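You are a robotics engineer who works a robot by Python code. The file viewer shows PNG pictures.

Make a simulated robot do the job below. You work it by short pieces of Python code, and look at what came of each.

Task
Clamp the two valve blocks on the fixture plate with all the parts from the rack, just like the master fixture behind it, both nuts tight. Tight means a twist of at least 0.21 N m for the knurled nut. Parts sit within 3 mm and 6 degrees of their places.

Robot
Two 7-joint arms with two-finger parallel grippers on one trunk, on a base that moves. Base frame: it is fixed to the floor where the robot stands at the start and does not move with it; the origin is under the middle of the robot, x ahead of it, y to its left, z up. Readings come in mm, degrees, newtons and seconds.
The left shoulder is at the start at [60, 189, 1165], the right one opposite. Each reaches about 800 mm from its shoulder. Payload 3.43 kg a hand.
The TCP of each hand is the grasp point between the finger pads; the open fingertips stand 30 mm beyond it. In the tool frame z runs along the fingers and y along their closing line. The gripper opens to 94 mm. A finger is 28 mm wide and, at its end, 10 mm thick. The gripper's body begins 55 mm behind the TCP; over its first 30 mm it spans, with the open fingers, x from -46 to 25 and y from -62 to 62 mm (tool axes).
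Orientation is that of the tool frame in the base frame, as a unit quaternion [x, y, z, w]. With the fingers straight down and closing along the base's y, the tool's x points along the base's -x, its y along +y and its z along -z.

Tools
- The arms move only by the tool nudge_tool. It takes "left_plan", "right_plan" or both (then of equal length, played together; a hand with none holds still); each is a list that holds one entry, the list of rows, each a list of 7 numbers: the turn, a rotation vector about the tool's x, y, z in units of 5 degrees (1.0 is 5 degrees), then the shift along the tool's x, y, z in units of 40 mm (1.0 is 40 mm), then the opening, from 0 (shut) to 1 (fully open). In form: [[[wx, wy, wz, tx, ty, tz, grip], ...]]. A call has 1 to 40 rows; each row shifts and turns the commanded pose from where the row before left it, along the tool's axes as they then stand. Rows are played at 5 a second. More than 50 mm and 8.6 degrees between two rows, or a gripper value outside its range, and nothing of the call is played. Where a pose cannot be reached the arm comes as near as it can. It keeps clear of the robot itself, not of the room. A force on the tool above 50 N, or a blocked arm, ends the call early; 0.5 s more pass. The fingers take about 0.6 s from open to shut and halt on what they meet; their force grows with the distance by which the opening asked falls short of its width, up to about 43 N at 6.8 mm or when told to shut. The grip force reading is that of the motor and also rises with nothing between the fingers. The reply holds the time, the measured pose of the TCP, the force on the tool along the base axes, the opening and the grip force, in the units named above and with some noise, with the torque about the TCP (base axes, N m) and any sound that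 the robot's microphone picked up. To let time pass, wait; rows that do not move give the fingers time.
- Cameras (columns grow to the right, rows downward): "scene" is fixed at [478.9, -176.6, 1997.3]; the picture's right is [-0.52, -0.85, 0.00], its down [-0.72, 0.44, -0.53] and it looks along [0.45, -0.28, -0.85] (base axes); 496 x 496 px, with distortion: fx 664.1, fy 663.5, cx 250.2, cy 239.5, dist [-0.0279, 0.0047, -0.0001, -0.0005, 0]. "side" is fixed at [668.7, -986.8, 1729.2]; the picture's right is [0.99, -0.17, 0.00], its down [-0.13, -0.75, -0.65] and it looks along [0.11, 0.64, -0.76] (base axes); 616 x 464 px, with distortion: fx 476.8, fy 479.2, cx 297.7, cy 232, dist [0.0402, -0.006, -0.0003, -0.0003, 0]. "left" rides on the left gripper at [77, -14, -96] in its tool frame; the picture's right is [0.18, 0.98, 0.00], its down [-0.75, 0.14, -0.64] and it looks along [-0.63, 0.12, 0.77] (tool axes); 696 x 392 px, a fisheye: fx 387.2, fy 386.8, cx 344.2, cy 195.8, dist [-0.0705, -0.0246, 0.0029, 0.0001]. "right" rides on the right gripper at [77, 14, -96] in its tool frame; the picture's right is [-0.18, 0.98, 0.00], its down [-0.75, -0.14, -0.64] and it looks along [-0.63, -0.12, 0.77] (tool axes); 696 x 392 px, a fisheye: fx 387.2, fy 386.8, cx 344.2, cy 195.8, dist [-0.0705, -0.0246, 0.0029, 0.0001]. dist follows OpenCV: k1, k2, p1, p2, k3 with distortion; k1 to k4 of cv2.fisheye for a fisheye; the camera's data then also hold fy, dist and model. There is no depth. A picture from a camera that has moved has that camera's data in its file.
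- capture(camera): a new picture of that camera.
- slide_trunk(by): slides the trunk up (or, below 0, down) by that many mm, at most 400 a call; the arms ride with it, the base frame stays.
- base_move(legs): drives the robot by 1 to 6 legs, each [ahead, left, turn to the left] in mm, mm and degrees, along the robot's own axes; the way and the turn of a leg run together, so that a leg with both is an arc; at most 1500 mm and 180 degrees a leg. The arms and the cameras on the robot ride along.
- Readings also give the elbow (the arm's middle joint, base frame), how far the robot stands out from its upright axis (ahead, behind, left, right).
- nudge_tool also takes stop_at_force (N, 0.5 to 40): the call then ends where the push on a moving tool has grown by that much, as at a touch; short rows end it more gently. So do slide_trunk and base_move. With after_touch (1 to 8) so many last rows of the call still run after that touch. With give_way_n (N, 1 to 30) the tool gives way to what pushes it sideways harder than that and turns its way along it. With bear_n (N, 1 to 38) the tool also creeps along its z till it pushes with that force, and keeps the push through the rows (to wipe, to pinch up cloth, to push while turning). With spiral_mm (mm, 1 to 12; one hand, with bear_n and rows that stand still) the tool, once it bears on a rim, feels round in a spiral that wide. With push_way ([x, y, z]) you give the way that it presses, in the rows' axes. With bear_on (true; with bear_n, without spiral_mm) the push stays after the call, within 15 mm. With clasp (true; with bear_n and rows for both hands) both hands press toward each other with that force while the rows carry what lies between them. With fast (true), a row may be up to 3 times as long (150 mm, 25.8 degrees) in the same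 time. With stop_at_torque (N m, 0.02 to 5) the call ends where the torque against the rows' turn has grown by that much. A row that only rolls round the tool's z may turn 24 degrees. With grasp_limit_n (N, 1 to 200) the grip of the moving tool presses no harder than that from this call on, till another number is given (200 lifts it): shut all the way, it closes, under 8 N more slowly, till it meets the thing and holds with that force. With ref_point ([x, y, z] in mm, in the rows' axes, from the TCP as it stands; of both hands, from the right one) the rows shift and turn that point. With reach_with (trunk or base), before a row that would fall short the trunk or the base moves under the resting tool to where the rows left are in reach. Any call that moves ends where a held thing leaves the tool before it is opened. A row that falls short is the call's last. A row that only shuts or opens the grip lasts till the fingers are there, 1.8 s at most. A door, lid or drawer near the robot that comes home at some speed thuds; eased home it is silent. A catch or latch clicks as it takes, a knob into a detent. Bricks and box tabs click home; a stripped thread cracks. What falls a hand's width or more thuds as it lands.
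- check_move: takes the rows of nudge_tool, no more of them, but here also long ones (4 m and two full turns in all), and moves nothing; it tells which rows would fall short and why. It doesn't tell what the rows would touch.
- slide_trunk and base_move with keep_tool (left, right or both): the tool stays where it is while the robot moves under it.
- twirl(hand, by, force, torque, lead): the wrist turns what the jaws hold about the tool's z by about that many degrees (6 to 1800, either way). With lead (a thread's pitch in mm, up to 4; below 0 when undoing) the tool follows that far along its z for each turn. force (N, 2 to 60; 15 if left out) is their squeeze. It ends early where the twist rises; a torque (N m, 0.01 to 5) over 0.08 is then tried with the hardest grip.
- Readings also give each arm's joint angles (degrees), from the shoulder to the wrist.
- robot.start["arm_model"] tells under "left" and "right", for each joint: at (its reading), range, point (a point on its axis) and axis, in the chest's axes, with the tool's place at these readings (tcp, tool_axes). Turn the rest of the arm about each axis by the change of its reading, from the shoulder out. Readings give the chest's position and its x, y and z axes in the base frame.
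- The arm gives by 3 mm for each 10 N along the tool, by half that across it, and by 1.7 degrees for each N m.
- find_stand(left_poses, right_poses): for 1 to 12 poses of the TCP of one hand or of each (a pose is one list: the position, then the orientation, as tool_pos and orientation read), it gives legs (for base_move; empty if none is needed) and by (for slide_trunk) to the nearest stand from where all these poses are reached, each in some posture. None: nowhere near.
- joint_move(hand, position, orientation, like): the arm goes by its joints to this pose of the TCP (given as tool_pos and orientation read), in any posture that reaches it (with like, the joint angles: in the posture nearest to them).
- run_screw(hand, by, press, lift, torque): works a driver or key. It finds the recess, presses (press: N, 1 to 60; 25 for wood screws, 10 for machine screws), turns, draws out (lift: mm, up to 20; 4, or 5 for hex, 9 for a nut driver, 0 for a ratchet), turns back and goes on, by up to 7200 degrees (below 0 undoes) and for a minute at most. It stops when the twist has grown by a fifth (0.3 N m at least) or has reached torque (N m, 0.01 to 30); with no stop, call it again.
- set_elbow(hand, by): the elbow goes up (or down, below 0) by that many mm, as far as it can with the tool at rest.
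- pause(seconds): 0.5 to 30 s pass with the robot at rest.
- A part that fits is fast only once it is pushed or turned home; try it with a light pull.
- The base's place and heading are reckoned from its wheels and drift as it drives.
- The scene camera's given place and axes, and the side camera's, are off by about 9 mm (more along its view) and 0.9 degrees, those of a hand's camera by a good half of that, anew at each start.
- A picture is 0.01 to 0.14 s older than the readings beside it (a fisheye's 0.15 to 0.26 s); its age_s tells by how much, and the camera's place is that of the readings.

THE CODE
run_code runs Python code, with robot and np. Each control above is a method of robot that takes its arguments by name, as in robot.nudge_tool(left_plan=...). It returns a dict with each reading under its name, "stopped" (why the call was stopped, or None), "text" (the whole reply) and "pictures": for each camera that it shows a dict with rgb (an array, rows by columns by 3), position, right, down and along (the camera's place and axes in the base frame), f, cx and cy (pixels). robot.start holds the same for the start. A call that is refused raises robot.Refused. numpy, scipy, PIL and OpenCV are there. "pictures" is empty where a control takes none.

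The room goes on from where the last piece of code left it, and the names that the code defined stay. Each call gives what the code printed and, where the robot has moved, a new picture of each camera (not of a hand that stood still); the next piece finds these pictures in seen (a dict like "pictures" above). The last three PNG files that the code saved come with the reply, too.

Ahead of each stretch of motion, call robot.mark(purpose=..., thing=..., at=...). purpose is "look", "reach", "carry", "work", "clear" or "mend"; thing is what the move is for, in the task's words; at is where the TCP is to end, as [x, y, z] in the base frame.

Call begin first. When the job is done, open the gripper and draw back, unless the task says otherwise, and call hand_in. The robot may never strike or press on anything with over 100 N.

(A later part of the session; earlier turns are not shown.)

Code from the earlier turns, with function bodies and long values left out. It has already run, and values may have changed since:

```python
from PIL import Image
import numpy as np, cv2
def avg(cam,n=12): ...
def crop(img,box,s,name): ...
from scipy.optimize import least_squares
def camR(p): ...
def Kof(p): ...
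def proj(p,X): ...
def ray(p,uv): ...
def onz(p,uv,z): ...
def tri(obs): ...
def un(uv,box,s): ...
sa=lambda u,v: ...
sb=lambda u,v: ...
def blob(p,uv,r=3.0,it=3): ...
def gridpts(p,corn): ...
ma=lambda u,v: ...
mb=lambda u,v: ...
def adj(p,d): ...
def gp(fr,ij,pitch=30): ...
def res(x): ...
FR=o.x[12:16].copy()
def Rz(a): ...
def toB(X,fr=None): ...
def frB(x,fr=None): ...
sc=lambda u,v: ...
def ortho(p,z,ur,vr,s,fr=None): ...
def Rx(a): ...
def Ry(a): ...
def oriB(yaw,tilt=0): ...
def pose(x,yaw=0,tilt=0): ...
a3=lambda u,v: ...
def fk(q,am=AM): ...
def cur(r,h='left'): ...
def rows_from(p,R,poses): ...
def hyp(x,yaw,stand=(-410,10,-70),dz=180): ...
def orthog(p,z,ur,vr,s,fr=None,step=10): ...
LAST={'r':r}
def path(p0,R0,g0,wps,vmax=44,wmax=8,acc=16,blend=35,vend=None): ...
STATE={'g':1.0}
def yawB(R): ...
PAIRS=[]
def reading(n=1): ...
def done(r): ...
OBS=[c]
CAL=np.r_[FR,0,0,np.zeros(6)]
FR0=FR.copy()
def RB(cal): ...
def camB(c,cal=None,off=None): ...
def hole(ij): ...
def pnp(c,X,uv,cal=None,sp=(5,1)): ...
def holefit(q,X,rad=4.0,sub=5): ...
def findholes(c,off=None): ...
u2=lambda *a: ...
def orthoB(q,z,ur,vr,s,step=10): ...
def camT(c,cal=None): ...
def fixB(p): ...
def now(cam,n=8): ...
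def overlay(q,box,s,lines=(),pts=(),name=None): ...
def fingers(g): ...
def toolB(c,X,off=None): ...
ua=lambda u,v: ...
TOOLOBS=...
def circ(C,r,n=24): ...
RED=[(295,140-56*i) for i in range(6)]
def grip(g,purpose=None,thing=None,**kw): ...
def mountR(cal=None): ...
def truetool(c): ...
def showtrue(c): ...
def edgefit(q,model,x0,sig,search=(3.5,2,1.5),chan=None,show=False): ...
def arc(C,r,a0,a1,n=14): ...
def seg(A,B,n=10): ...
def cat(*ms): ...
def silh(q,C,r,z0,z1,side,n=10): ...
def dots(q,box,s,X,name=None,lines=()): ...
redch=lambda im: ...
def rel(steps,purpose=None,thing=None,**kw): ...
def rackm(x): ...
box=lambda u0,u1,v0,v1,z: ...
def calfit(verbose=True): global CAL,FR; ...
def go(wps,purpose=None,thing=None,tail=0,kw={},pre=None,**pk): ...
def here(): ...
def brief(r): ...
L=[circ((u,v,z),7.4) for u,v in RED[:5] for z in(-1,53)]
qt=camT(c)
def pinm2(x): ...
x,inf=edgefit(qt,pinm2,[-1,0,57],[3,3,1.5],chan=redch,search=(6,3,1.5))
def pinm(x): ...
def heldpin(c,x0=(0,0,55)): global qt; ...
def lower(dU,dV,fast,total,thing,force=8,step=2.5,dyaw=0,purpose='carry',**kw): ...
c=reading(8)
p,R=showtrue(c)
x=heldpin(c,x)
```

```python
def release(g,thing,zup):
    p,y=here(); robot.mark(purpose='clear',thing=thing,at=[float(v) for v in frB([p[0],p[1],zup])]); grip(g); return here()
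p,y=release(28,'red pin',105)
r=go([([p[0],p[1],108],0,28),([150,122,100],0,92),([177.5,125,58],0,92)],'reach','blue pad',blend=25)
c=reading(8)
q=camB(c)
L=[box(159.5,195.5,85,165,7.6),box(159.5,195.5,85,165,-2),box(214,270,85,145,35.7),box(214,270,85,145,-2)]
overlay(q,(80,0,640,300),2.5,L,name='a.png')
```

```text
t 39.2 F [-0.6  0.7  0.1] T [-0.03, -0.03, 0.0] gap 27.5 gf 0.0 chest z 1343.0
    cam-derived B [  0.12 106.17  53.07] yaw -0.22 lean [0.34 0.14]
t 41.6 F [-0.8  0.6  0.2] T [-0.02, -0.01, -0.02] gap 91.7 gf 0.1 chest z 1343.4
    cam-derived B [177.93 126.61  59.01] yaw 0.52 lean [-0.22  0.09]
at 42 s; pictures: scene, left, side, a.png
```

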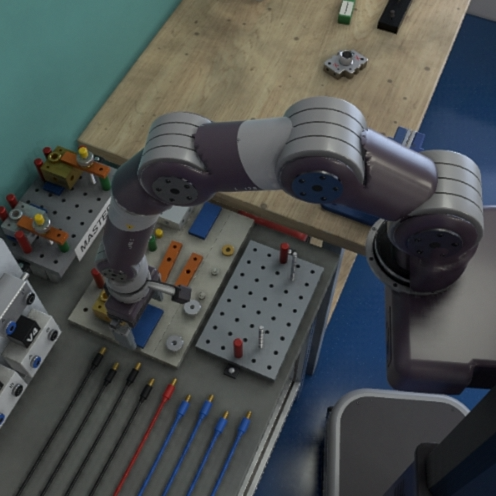

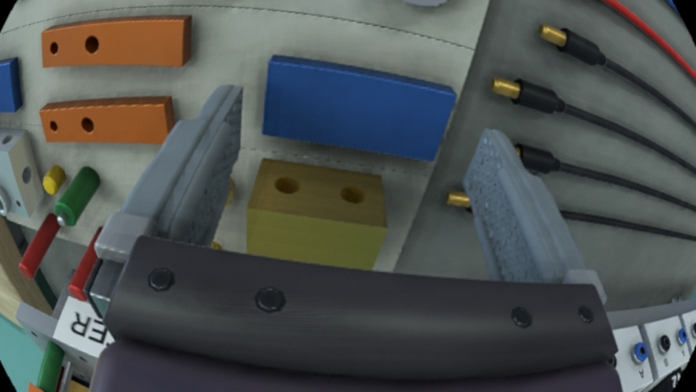

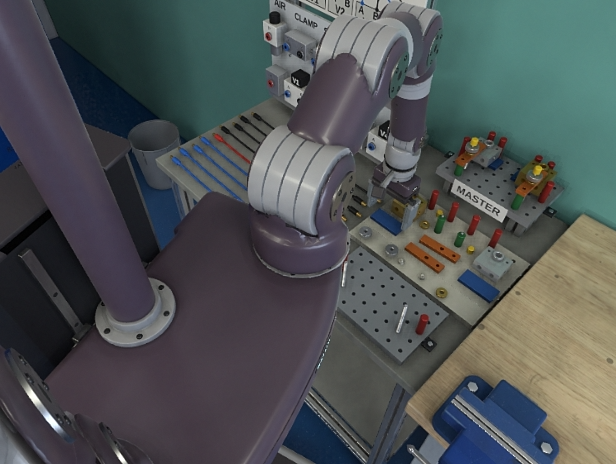

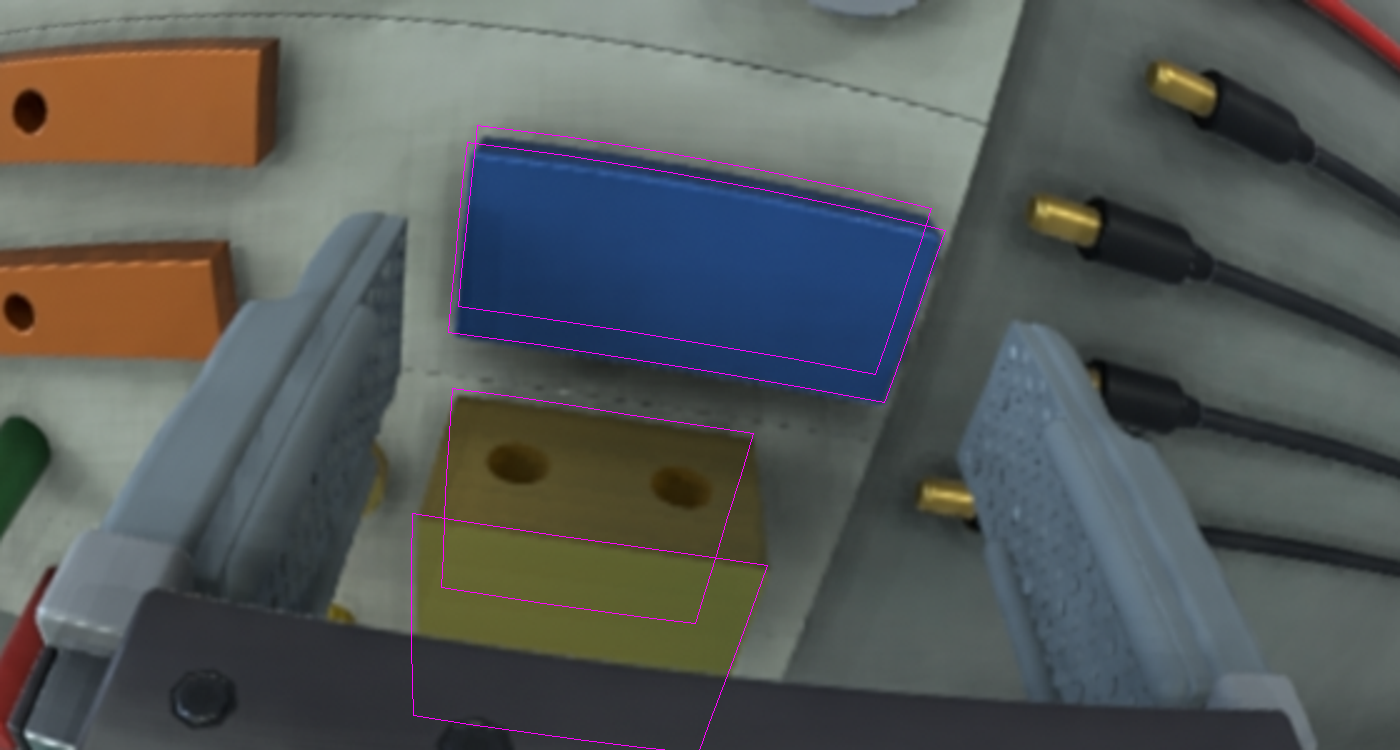

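```python
def rect(x,hl,hw,z,sides='fblr',n=10,m=.85):
    """centre x[0],x[1], yaw x[2]; hw along first axis, hl along second"""
    R=Rz(x[2]); C=np.array([x[0],x[1],z]); f=lambda a,b: C+R@[a,b,0]; ms=[]
    if 'f' in sides: ms.append(seg(f(-hw,-hl*m),f(-hw,hl*m),n))
    if 'b' in sides: ms.append(seg(f(hw,-hl*m),f(hw,hl*m),n))
    if 'l' in sides: ms.append(seg(f(-hw*m,hl),f(hw*m,hl),n))
    if 'r' in sides: ms.append(seg(f(-hw*m,-hl),f(hw*m,-hl),n))
    return cat(*ms)
q=camB(c)
def padm(x): return cat(rect(x,x[3],x[4],x[5],'blr'),rect(x,x[3],x[4],x[6],'f'))
x,inf=edgefit(q,padm,[178,125.5,0,39.3,17.5,7.4,0],[2,2,2,2,1,.1,.1]); print(x.round(2),inf)
def strm(x): return cat(arc((155.4,-4.6,7.8),4.5,0,330,12),arc((200.7,-13.6,7.8),4.5,0,330,12))
dots(q,(240,30,480,190),6,padm(x)[0],'a.png')
print(toB(c['p']))
```

```text
[178.49 125.46   0.2   39.38  17.91   7.4   -0.  ] {'n': 40, 'of': 40, 'mad': 0.17, 'sd': array([0.07, 0.05, 0.14, 0.05, 0.07, 0.1 , 0.1 ])}
[177.93488425 126.60551173  59.01447386]
at 42 s; pictures: a.png
```

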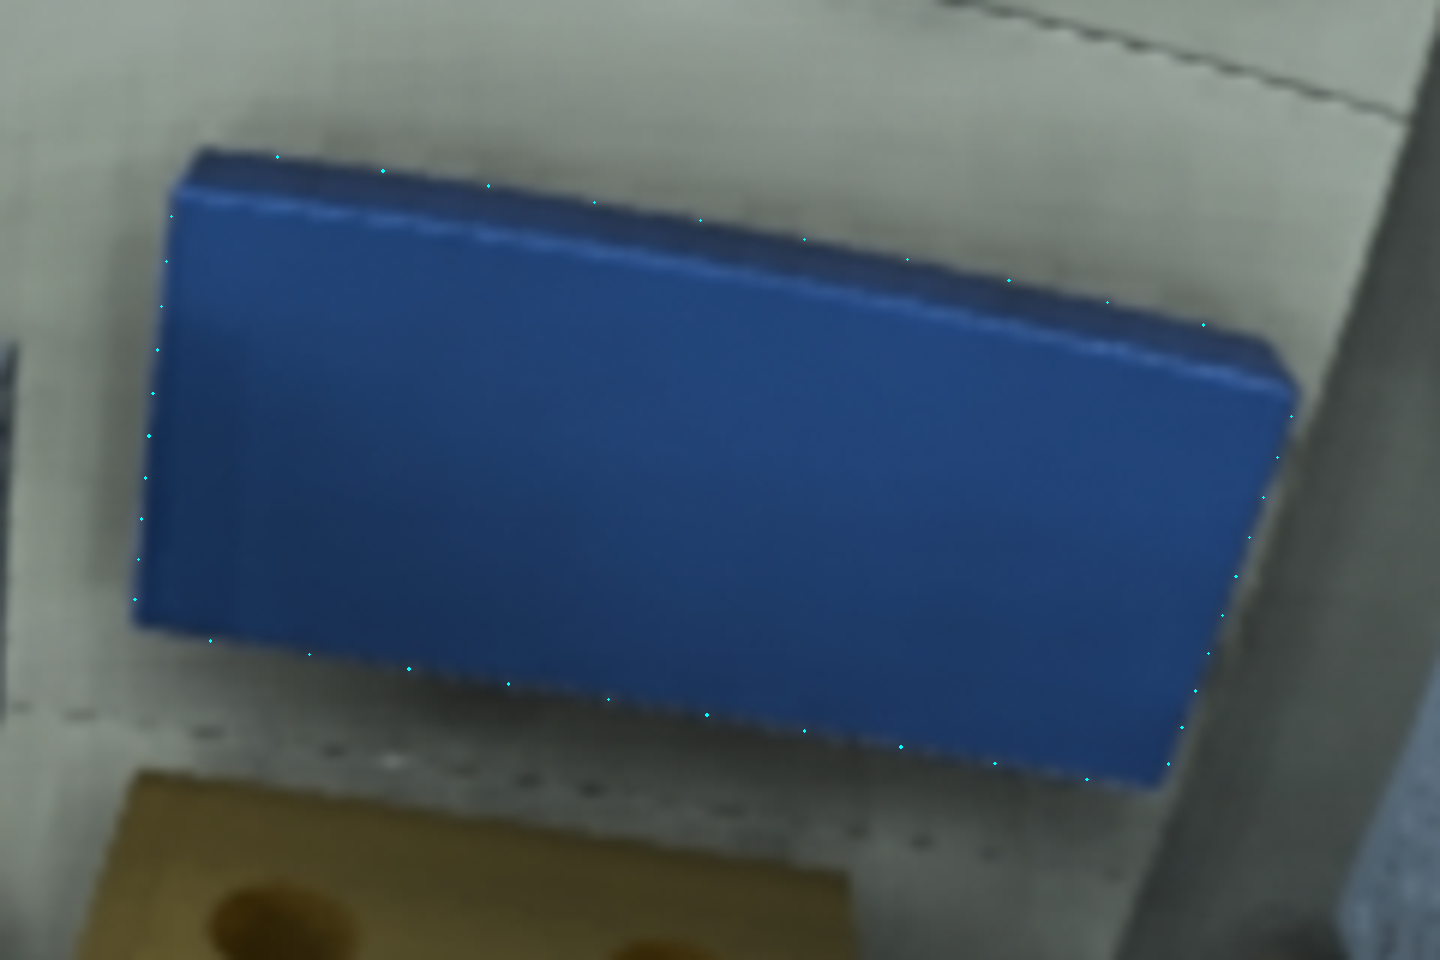

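```python
r=lower(1.2,-1.0,24,28.5,'blue pad',force=6,dyaw=-.3,purpose='reach')
c1=reading(6)
r=grip(0)
c=reading(6); qt=camT(c)
def padt(x): return cat(rect(x,40,18,x[3],'flr'),rect(x,40,18,x[3]+x[4],'b'))
def padt(x): return cat(rect(x,40,18,x[3],'f'),rect(x,40,18,x[3]+x[4],'b'),rect(x,39.5,18,x[3],'l',m=.5))
overlay(qt,(180,30,560,230),3.6,[box(-18,18,-40,40,24.5),box(-18,18,-40,40,32)],name='a.png')
```

```text
t 43.5 F [ 0.9 -1.1  1.6] T [-0.11, -0.12, 0.0] gap 91.8 gf 0.5 chest z 1343.4
    cam-derived B [178.37 124.71  30.8 ] yaw -0.22 lean [-0.28 -0.02]
t 44.5 F [-0.8  0.8  3.2] T [0.07, -0.03, 0.03] gap 78.9 gf 43.8 chest z 1343.4
    cam-derived B [178.8  124.32  31.74] yaw 0.18 lean [-0.27  0.05]
at 45 s; pictures: scene, left, side, a.png
```

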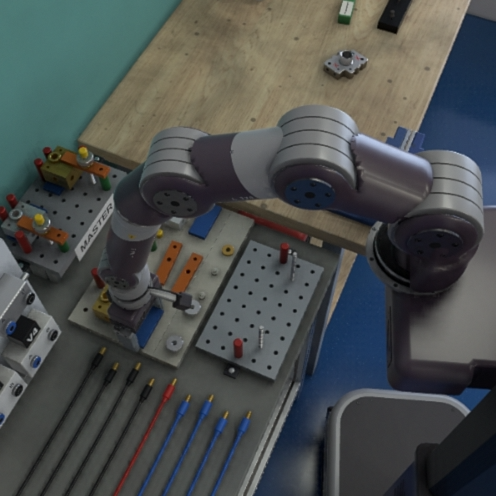

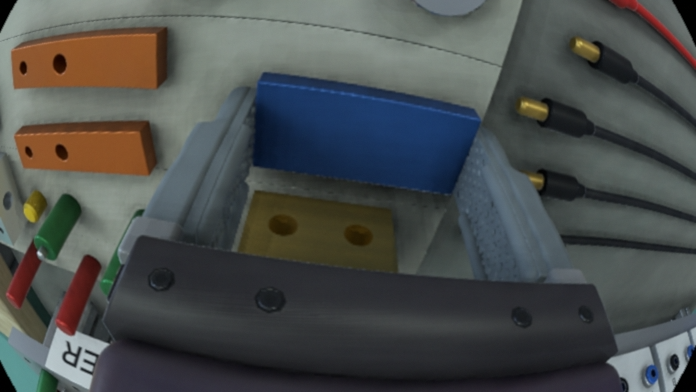

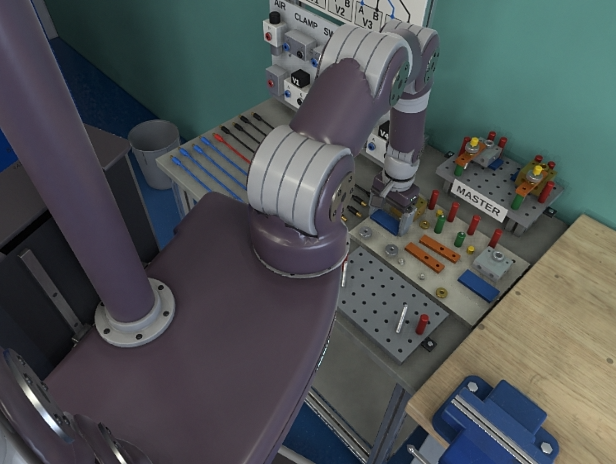

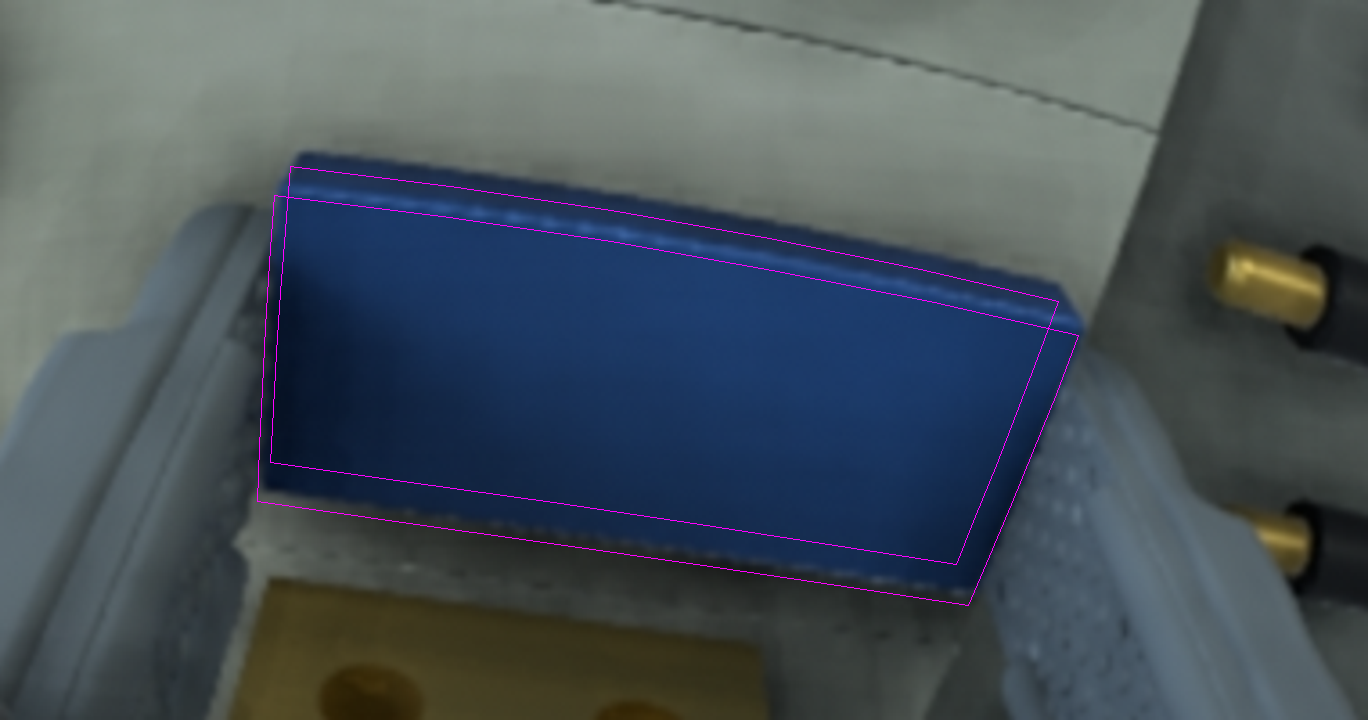

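```python
p,y=here()
r=go([([p[0],p[1],78],0,0),([80,64,75],0,0),([31,60.5,72],0,0),([31,60.5,50],0,0)],'carry','blue pad',blend=22)
c=reading(8); OBS.append(c); findholes(c); p,R=showtrue(c); qt=camT(c)
def padt(x): return cat(rect(x,39.6,17.8,x[3],'f'),rect(x,39.6,17.8,x[3]+x[4],'b'),rect(x,39.6,17.8,x[3],'l',m=.6),rect(x,39.6,17.8,x[3],'r',m=.6))
x,inf=edgefit(qt,padt,[1,.3,0,24.5,8],[2,1,2,1,2]); print(x.round(2),inf)
dots(qt,(180,0,560,230),3.6,padt(x)[0],'a.png')
d1=now('side'); s1=now('scene')
Image.fromarray(np.hstack([orthoB(d1,0,(130,230),(60,190),5),orthoB(s1,0,(130,230),(60,190),5)])).save('b.png')
```

```text
t 46.6 F [-0.1  0.3 -1.2] T [0.0, -0.02, 0.01] gap 78.9 gf 42.8 chest z 1343.6
    cam-derived B [31.3  61.29 49.47] yaw 0.16 lean [-0.08 -0.44]
holes 13 r 3.94 rms 0.06 off [-0.04 -0.01  3.91  0.04  0.18 -0.11]
true B [31.03 61.24 53.11] yaw 0.05 lean [-0.3  -0.43]
[ 2.3   0.23 -0.29 23.8   8.3 ] {'n': 39, 'of': 40, 'mad': 0.17, 'sd': array([0.13, 0.06, 0.12, 0.14, 0.25])}
at 47 s; pictures: scene, left, side, a.png, b.png
```

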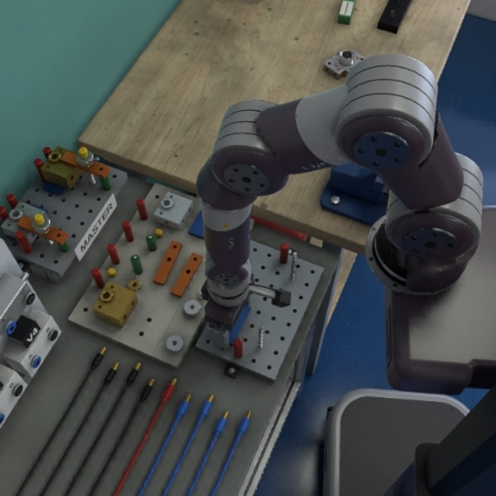

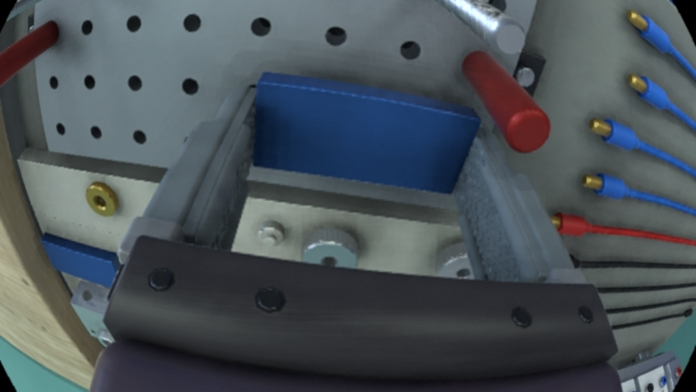

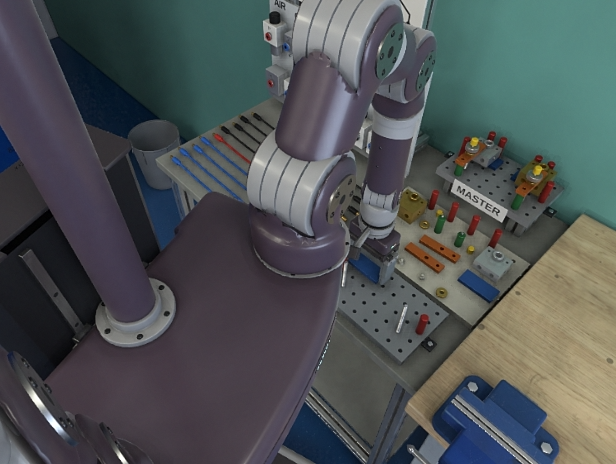

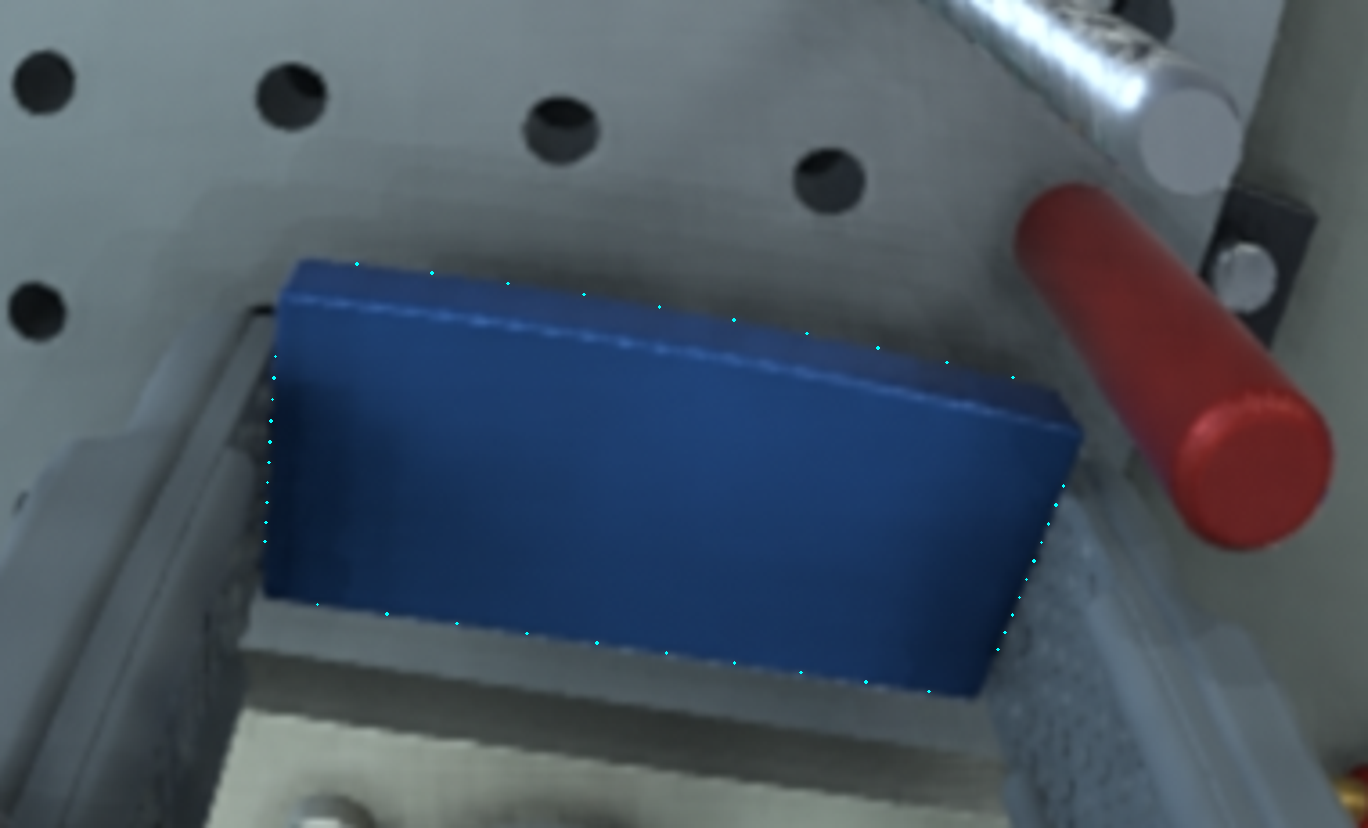

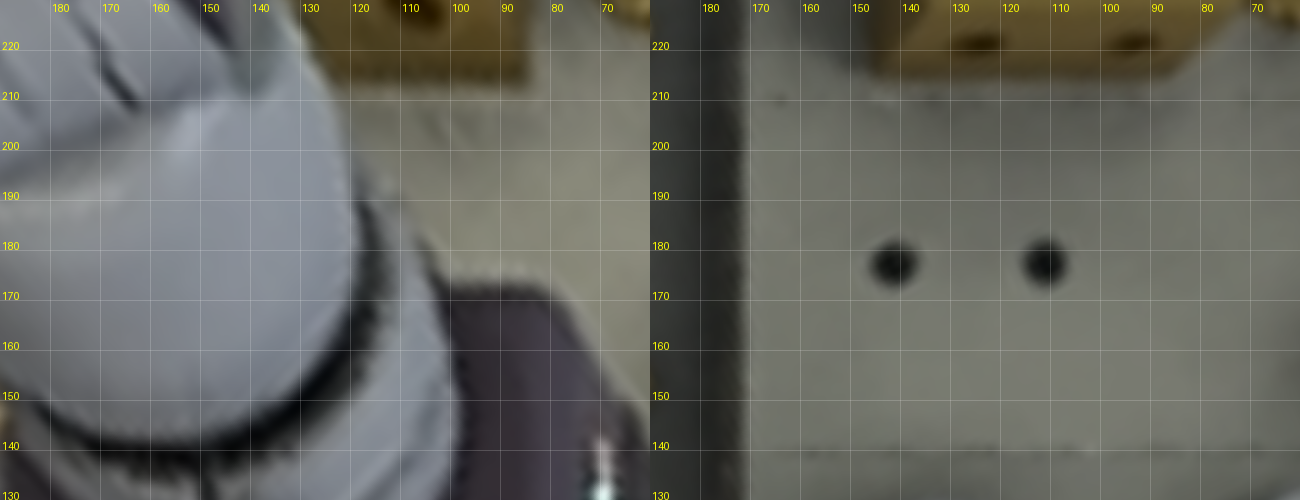

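```python
r=lower(1.2,-1.4,5,25,'blue pad',force=10,dyaw=[.4,0,-.3])
c=reading(8); OBS.append(c); findholes(c); p,R=showtrue(c); qt=camT(c)
x,inf=edgefit(qt,padt,x,[2,1,2,1,2]); print(x.round(2),inf, 'pad top centre',(p+R@[x[0],x[1],x[3]]).round(2))
overlay(camB(c,None,c['off']),(180,0,560,230),3.6,[box(12,48,20,100,0),box(12,48,20,100,10)],name='a.png')
```

```text
t 48.8 F [ 0.6  0.1 -0.9] T [-0.02, 0.02, 0.02] gap 78.9 gf 42.8 chest z 1344.4
    ["stopped in row 8 (left hand): the force on the tool changed by as much as was asked; the commanded pose now lies on the row's line, as far along as the tool got"]
    cam-derived B [31.97 59.34 32.92] yaw -0.46 lean [-0.15  0.16]
holes 13 r 3.96 rms 0.06 off [ 0.46  0.22  0.67 -0.08  0.15 -0.  ]
true B [32.21 59.45 33.32] yaw -0.47 lean [-0.34  0.04]
[ 2.41  0.13 -0.22 23.59  7.95] {'n': 38, 'of': 40, 'mad': 0.22, 'sd': array([0.15, 0.06, 0.14, 0.14, 0.31])} pad top centre [29.66 59.63  9.74]
at 49 s; pictures: scene, left, side, a.png
```

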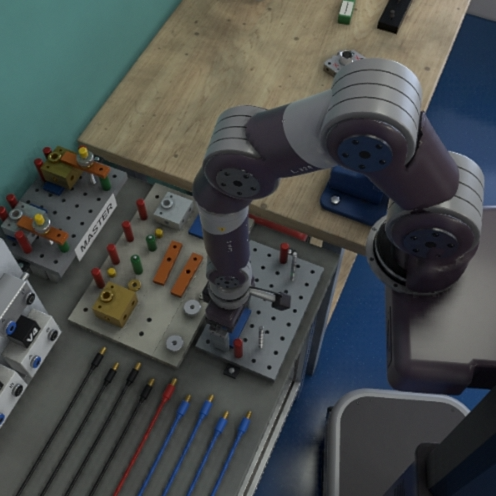

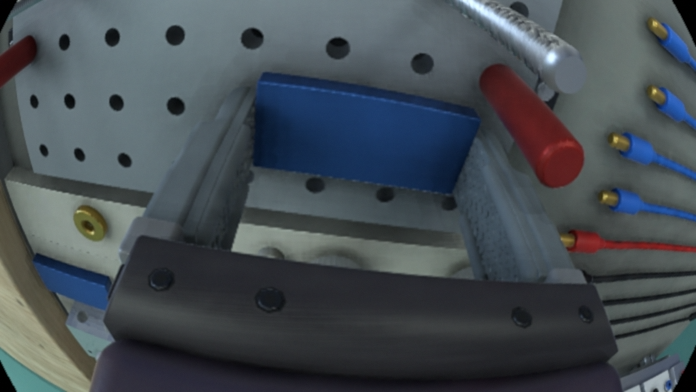

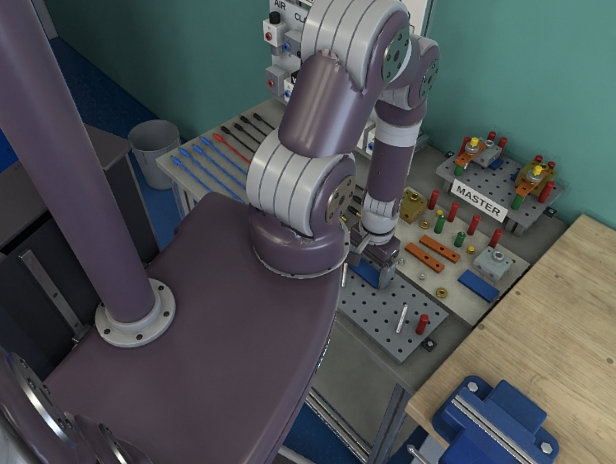

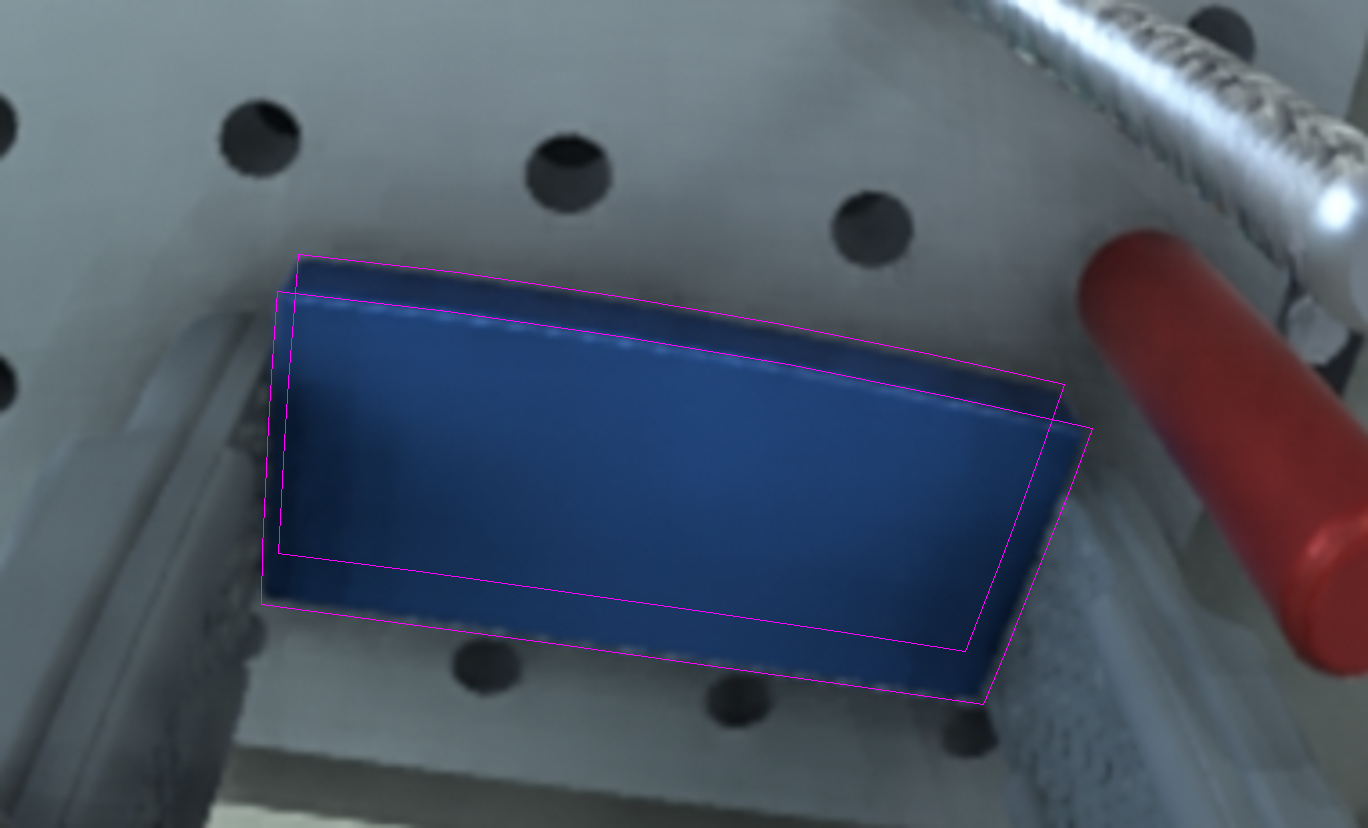

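```python
def check(wps):
    c=reading(); W=[(frB(x),oriB(y) if np.isscalar(y) else y,g/94.) for x,y,g in wps]
    ps=path(c['p'],c['R'],STATE['g'],W); t=robot.check_move(left_plan=[rows_from(c['p'],c['R'],ps)])['text']; print(len(ps),t); return t.startswith('every')
p,y=here()
wp=[([p[0],p[1],82],0,90),([90,0,88],25,60),([176,-125,85],90,45),([176,-125,56],90,45)]
if check(wp):
    release(90,'blue pad',82)
    r=go(wp,'reach','blue pad',blend=22,tail=2)
    c=reading(8); q=camB(c); print(r['left_joint angles'])
    overlay(q,(80,0,640,300),2.5,[box(159.5,195.5,-85,-165,7.6),box(159.5,195.5,-85,-165,-2),box(214,270,-85,-145,23.5),box(214,270,-85,-145,-2)],name='a.png')
```

```text
17 left hand would fall short: row 10 (row 10: the arm can't take that pose from this posture; short by 11.0 mm and 4.0 degrees; another posture of the arm reaches the last pose; with reach_with the robot looks for a place from which the rows are in reach)
at 49 s; pictures: scene, side
```

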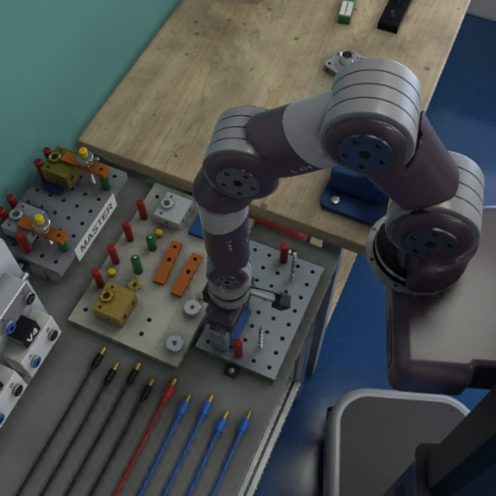

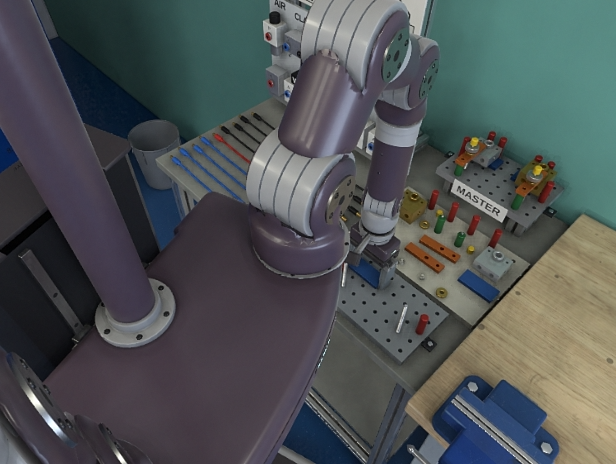

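```python
print(LAST['r']['left_joint angles'])
for mid in [([90,0,88],0,60),([110,-30,88],10,60),([130,-40,88],15,60),([130,-20,88],25,60)]:
    wp=[([p[0],p[1],82],0,90),mid,([176,-125,85],90,45),([176,-125,56],90,45)]
    print(mid); check(wp)
```

```text
[81.5, 36.6, 77.2, 67.1, 11.2, -0.7, -22.4]
([90, 0, 88], 0, 60)
19 left hand would fall short: row 10 (row 10: the arm can't take that pose from this posture; short by 15.0 mm and 8.0 degrees; another posture of the arm reaches the last pose; with reach_with the robot looks for a place from which the rows are in reach)
([110, -30, 88], 10, 60)
18 every row is in reach
([130, -40, 88], 15, 60)
18 every row is in reach
([130, -20, 88], 25, 60)
17 every row is in reach
at 49 s; pictures: scene, side
```

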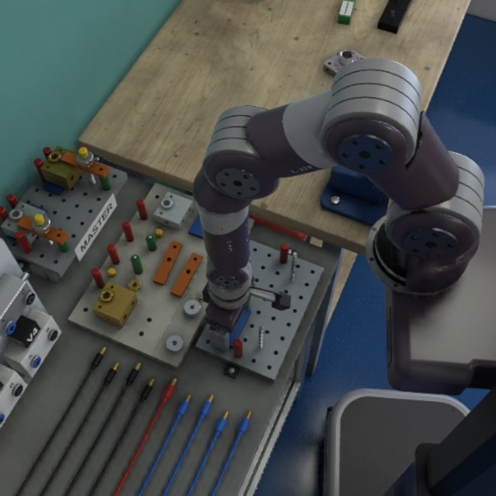

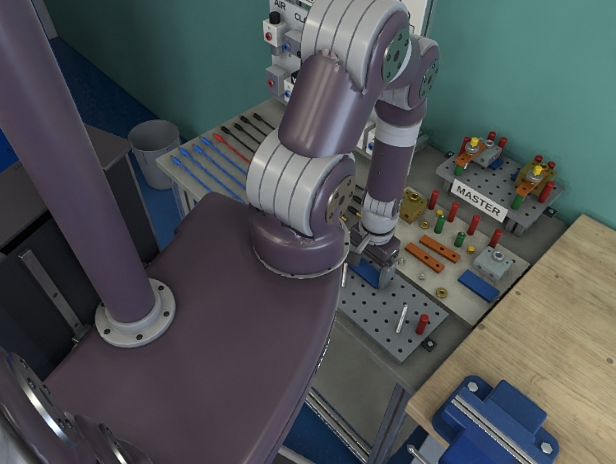

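```python
p,y=release(90,'blue pad',82)
wp=[([p[0],p[1],82],0,90),([130,-40,88],15,60),([176,-125,85],90,45),([176,-125,56],90,45)]
if check(wp):
    r=go(wp,'reach','blue pad',blend=22,tail=2)
    c=reading(8); q=camB(c); print(r['left_joint angles'])
    overlay(q,(80,0,640,300),2.5,[box(159.5,195.5,-85,-165,7.6),box(159.5,195.5,-85,-165,-2),box(214,270,-85,-145,23.5),box(214,270,-85,-145,-2)],name='a.png')
```

```text
t 49.4 F [ 0.3 -0.5  1. ] T [-0.03, -0.06, 0.05] gap 90.2 gf 0.1 chest z 1344.5
    cam-derived B [31.9  59.16 32.79] yaw -0.47 lean [-0.16  0.1 ]
18 every row is in reach
t 54.8 F [-0.2  0.   0.4] T [0.01, -0.03, -0.03] gap 45.3 gf 0.1 chest z 1346.6
    cam-derived B [ 175.19 -122.89   56.41] yaw 89.85 lean [0.29 0.3 ]
[51.8, 83.7, -12.3, 95.1, -1.2, 13.3, 110.1]
at 55 s; pictures: scene, left, side, a.png
```

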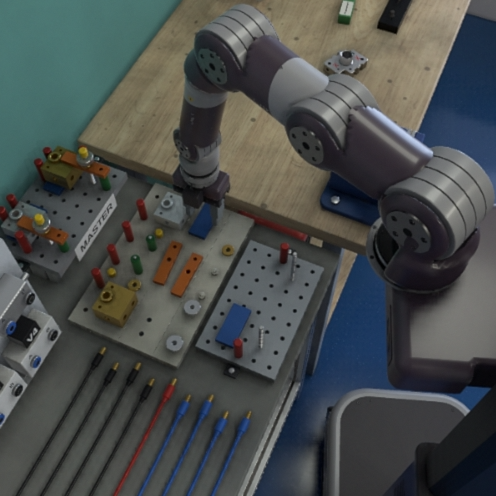

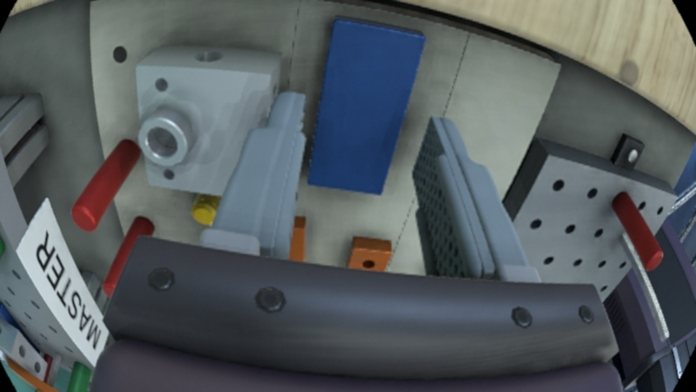

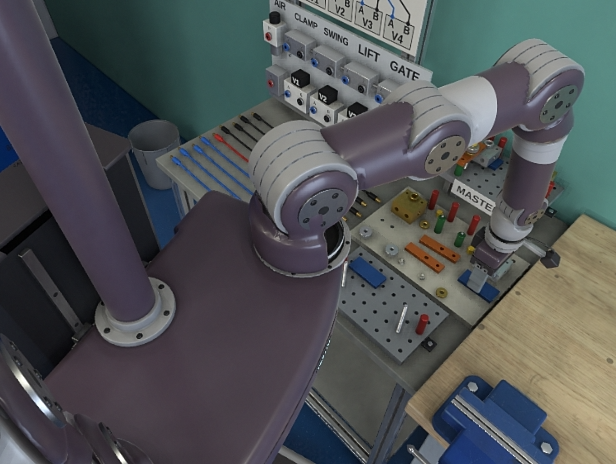

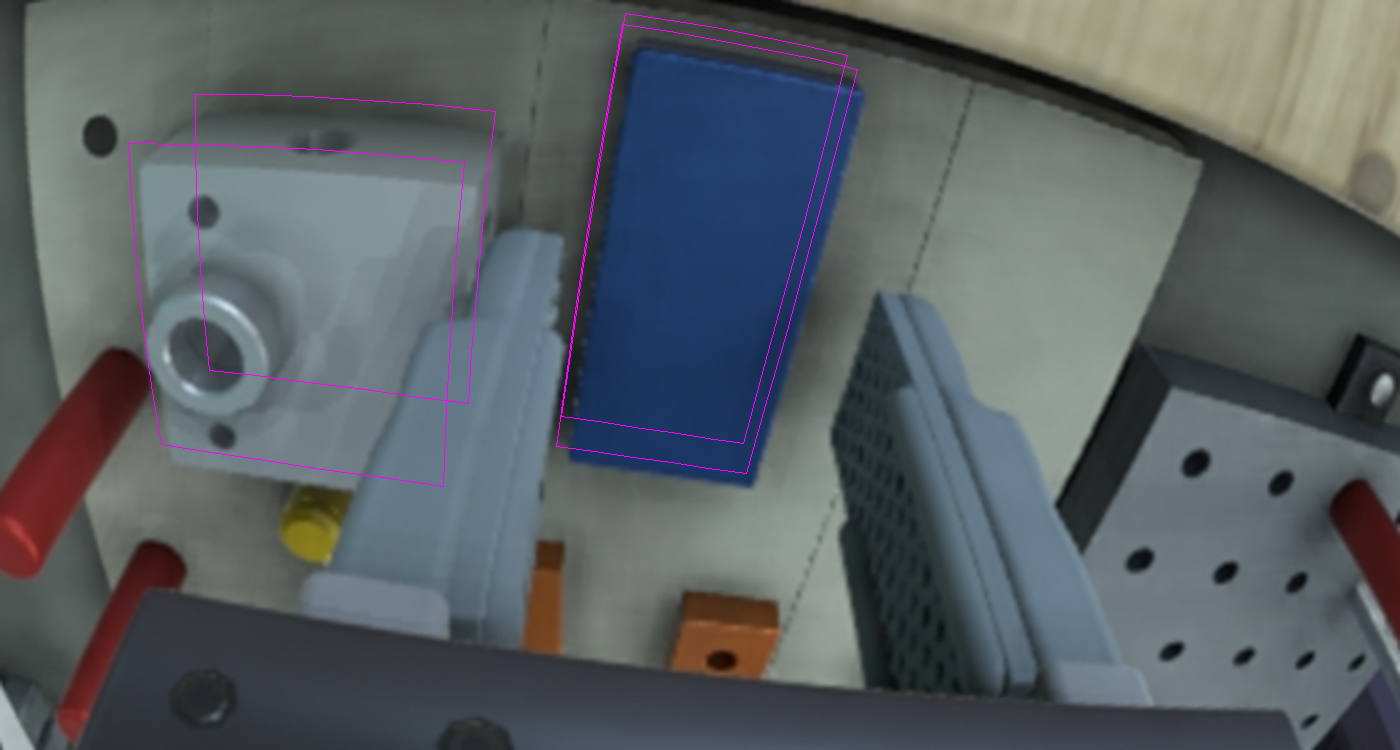

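```python
u25=lambda u,v: un((u,v),(80,0),2.5)
X=[hole(g) for g in [(4,7),(3,7),(4,6),(3,6),(2,6),(4,5),(3,5),(2,5),(1,5)]]; uv=[u25(*a) for a in [(1196,463),(1281,482),(1140,559),(1226,572),(1297,582),(1171,651),(1244,656),(1305,660),(1356,662)]]
uv=[blob(c['pic'],a,4.5)[0] for a in uv]
X+=[(295,-140,-2),(259,-137.4,23.6),(259,-93,23.6),(155.5,-34.9,7.8)]; uv+=[blob(c['pic'],u25(100,136),8.5)[0],u25(203,212),u25(222,436),u25(721,660)]
c['X']=np.array(X,float); c['uv']=np.array(uv); c['sig']=.4
c['off'],e=pnp(c,c['X'],c['uv']); print(c['off'].round(2),e,(proj(camB(c,None,c['off']),c['X'])-c['uv']).round(1).tolist())
OBS.append(c)
for k in (5,7): OBS[k]['X']=OBS[k]['X'][:0]   # pictures taken while the arm still settled
calfit()
print([(proj(camT(c),X)[0]-uv).round(1) for X,uv,s in TOOLOBS])
print(np.mean([a for a,b in PAIRS],0),np.std([a for a,b in PAIRS],0),np.mean([b for a,b in PAIRS],0))
q=camB(c,None,c['off'])
def padm(x): return cat(rect(x,39.6,17.8,7.6,'fbl'),rect(x,39.6,17.8,-1,'r'))
x,inf=edgefit(q,padm,[177.5,-125,0],[2,2,2]); print(x.round(2),inf); showtrue(c)
overlay(q,(80,0,640,300),2.5,[box(159.5,195.5,-85,-165,7.6),box(159.5,195.5,-85,-165,-2),box(214,270,-85,-145,23.5),box(214,270,-85,-145,-2)],name='a.png')
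overlay(camT(c),(200,60,540,300),4,fingers(45.3),name='b.png')
```

```text
[-0.85 -1.78  2.81 -1.07 -0.74 -0.69] 10.134996669197498 [[-0.0, -0.0], [0.5, -0.3], [0.5, 0.8], [1.1, 0.5], [1.4, 0.5], [-32.6, -1.6], [-27.3, -1.0], [-22.4, -0.5], [-18.5, -0.0], [2.2, 2.8], [-0.4, -0.3], [-0.0, -0.1], [0.1, 1.5]]
CAL [ 937.26 -491.06  865.51   33.7     0.      0.03   -4.94   -4.35    0.53    0.64    0.49    0.5 ]
sd  [0.57 0.64 1.15 0.19 0.08 0.09 0.59 0.6  1.1  0.1  0.11 0.19]
   [-12. -51. 174.] -25 [-0.21  0.13  0.03 -0.09 -0.07  0.09]
   [  -0. -106.   83.] 0 [ 0.73  0.16 -0.72  0.06 -0.02  0.  ]
   [   1. -105.   56.] 0 [-0.55  0.22 -0.25  0.06  0.04 -0.04]
   [  1. 106.  53.] 0 [-0.25 -0.28  0.95 -0.01  0.06  0.08]
   [33. 59. 32.] -1 [-0.14  0.42  0.14 -0.    0.06  0.02]
   [ 176. -123.   56.] 90 [ 0.94 -1.8   0.02 -0.23 -0.12 -0.2 ]
[array([1.4, 0.1]), array([2.6, 4. ]), array([-0.8, -0.2]), array([-2.6,  3.6])]
[ 1.15292673  1.21882327 -0.23970109] [0.77340203 0.81821599 0.8387007 ] [0.03764975 0.06555411 0.01746281]
[ 177.96 -123.6    -0.55] {'n': 29, 'of': 40, 'mad': 0.2, 'sd': array([0.06, 0.07, 0.16])}
true B [ 177.45 -125.49   55.51] yaw 89.55 lean [0.44 0.06]
at 55 s; pictures: a.png, b.png
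```

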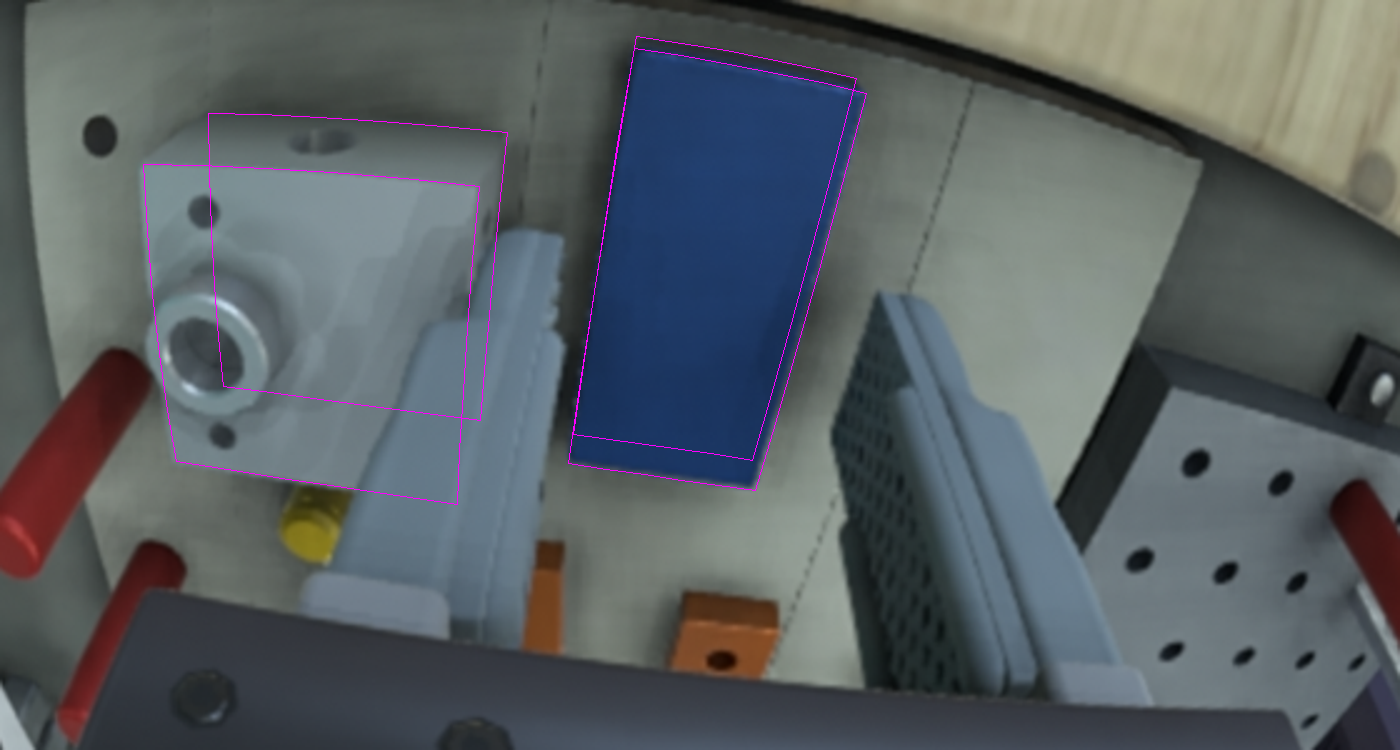

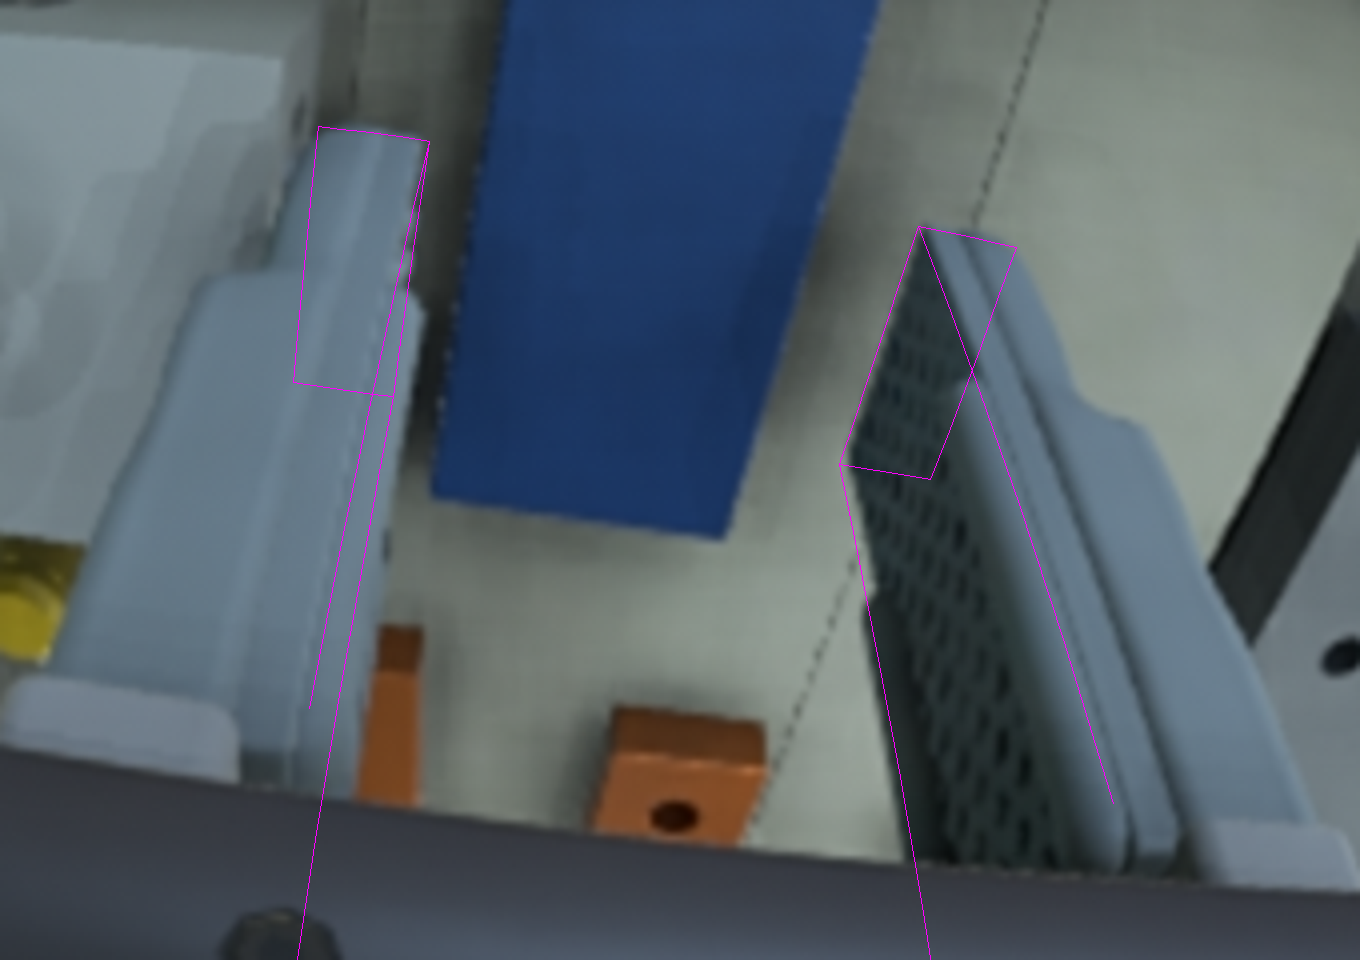

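```python
c['X'][5:9]=[hole(g) for g in [(3,5),(2,5),(1,5),(0,5)]]
c['off'],e=pnp(c,c['X'],c['uv']); print(c['off'].round(2),e,(proj(camB(c,None,c['off']),c['X'])-c['uv']).round(1).tolist())
calfit()
q=camB(c,None,c['off'])
x,inf=edgefit(q,padm,[177.5,-125,0],[2,2,2]); print(x.round(2),inf); p,R=showtrue(c)
dots(q,(260,0,480,220),5,padm(x)[0],'a.png')
```

```text
[ 1.91 -2.69 -0.72  0.15  0.08 -0.03] 0.2820079351539055 [[0.1, 0.4], [-0.0, 0.1], [-0.1, 0.3], [0.0, 0.1], [-0.1, 0.0], [0.3, -0.2], [0.0, -0.2], [0.0, -0.2], [-0.3, -0.1], [0.7, 0.8], [-0.4, -0.6], [-0.1, -0.1], [0.1, 0.0]]
CAL [ 937.3  -491.22  865.71   33.71   -0.02   -0.08   -4.58   -4.48    0.48    0.63    0.37    0.48]
sd  [0.59 0.76 1.28 0.19 0.08 0.09 0.65 0.67 1.25 0.09 0.1  0.19]
   [-12. -51. 174.] -25 [-0.35  0.08  0.05 -0.07 -0.06  0.07]
   [  -0. -106.   82.] 0 [ 0.71  0.19 -0.69  0.03 -0.   -0.01]
   [   1. -105.   56.] 0 [-0.52  0.25 -0.21  0.04  0.06 -0.06]
   [  1. 106.  53.] 0 [-0.23 -0.26  0.93 -0.03  0.08  0.06]
   [33. 59. 32.] -1 [-0.11  0.42  0.2  -0.02  0.06  0.  ]
   [ 176. -123.   56.] 90 [ 1.43 -2.25 -0.09 -0.04 -0.03 -0.04]
[ 178.14 -125.61   -0.38] {'n': 40, 'of': 40, 'mad': 0.4, 'sd': array([0.06, 0.06, 0.15])}
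true B [ 177.74 -125.55   55.1 ] yaw 89.71 lean [0.25 0.27]
at 55 s; pictures: a.png
```

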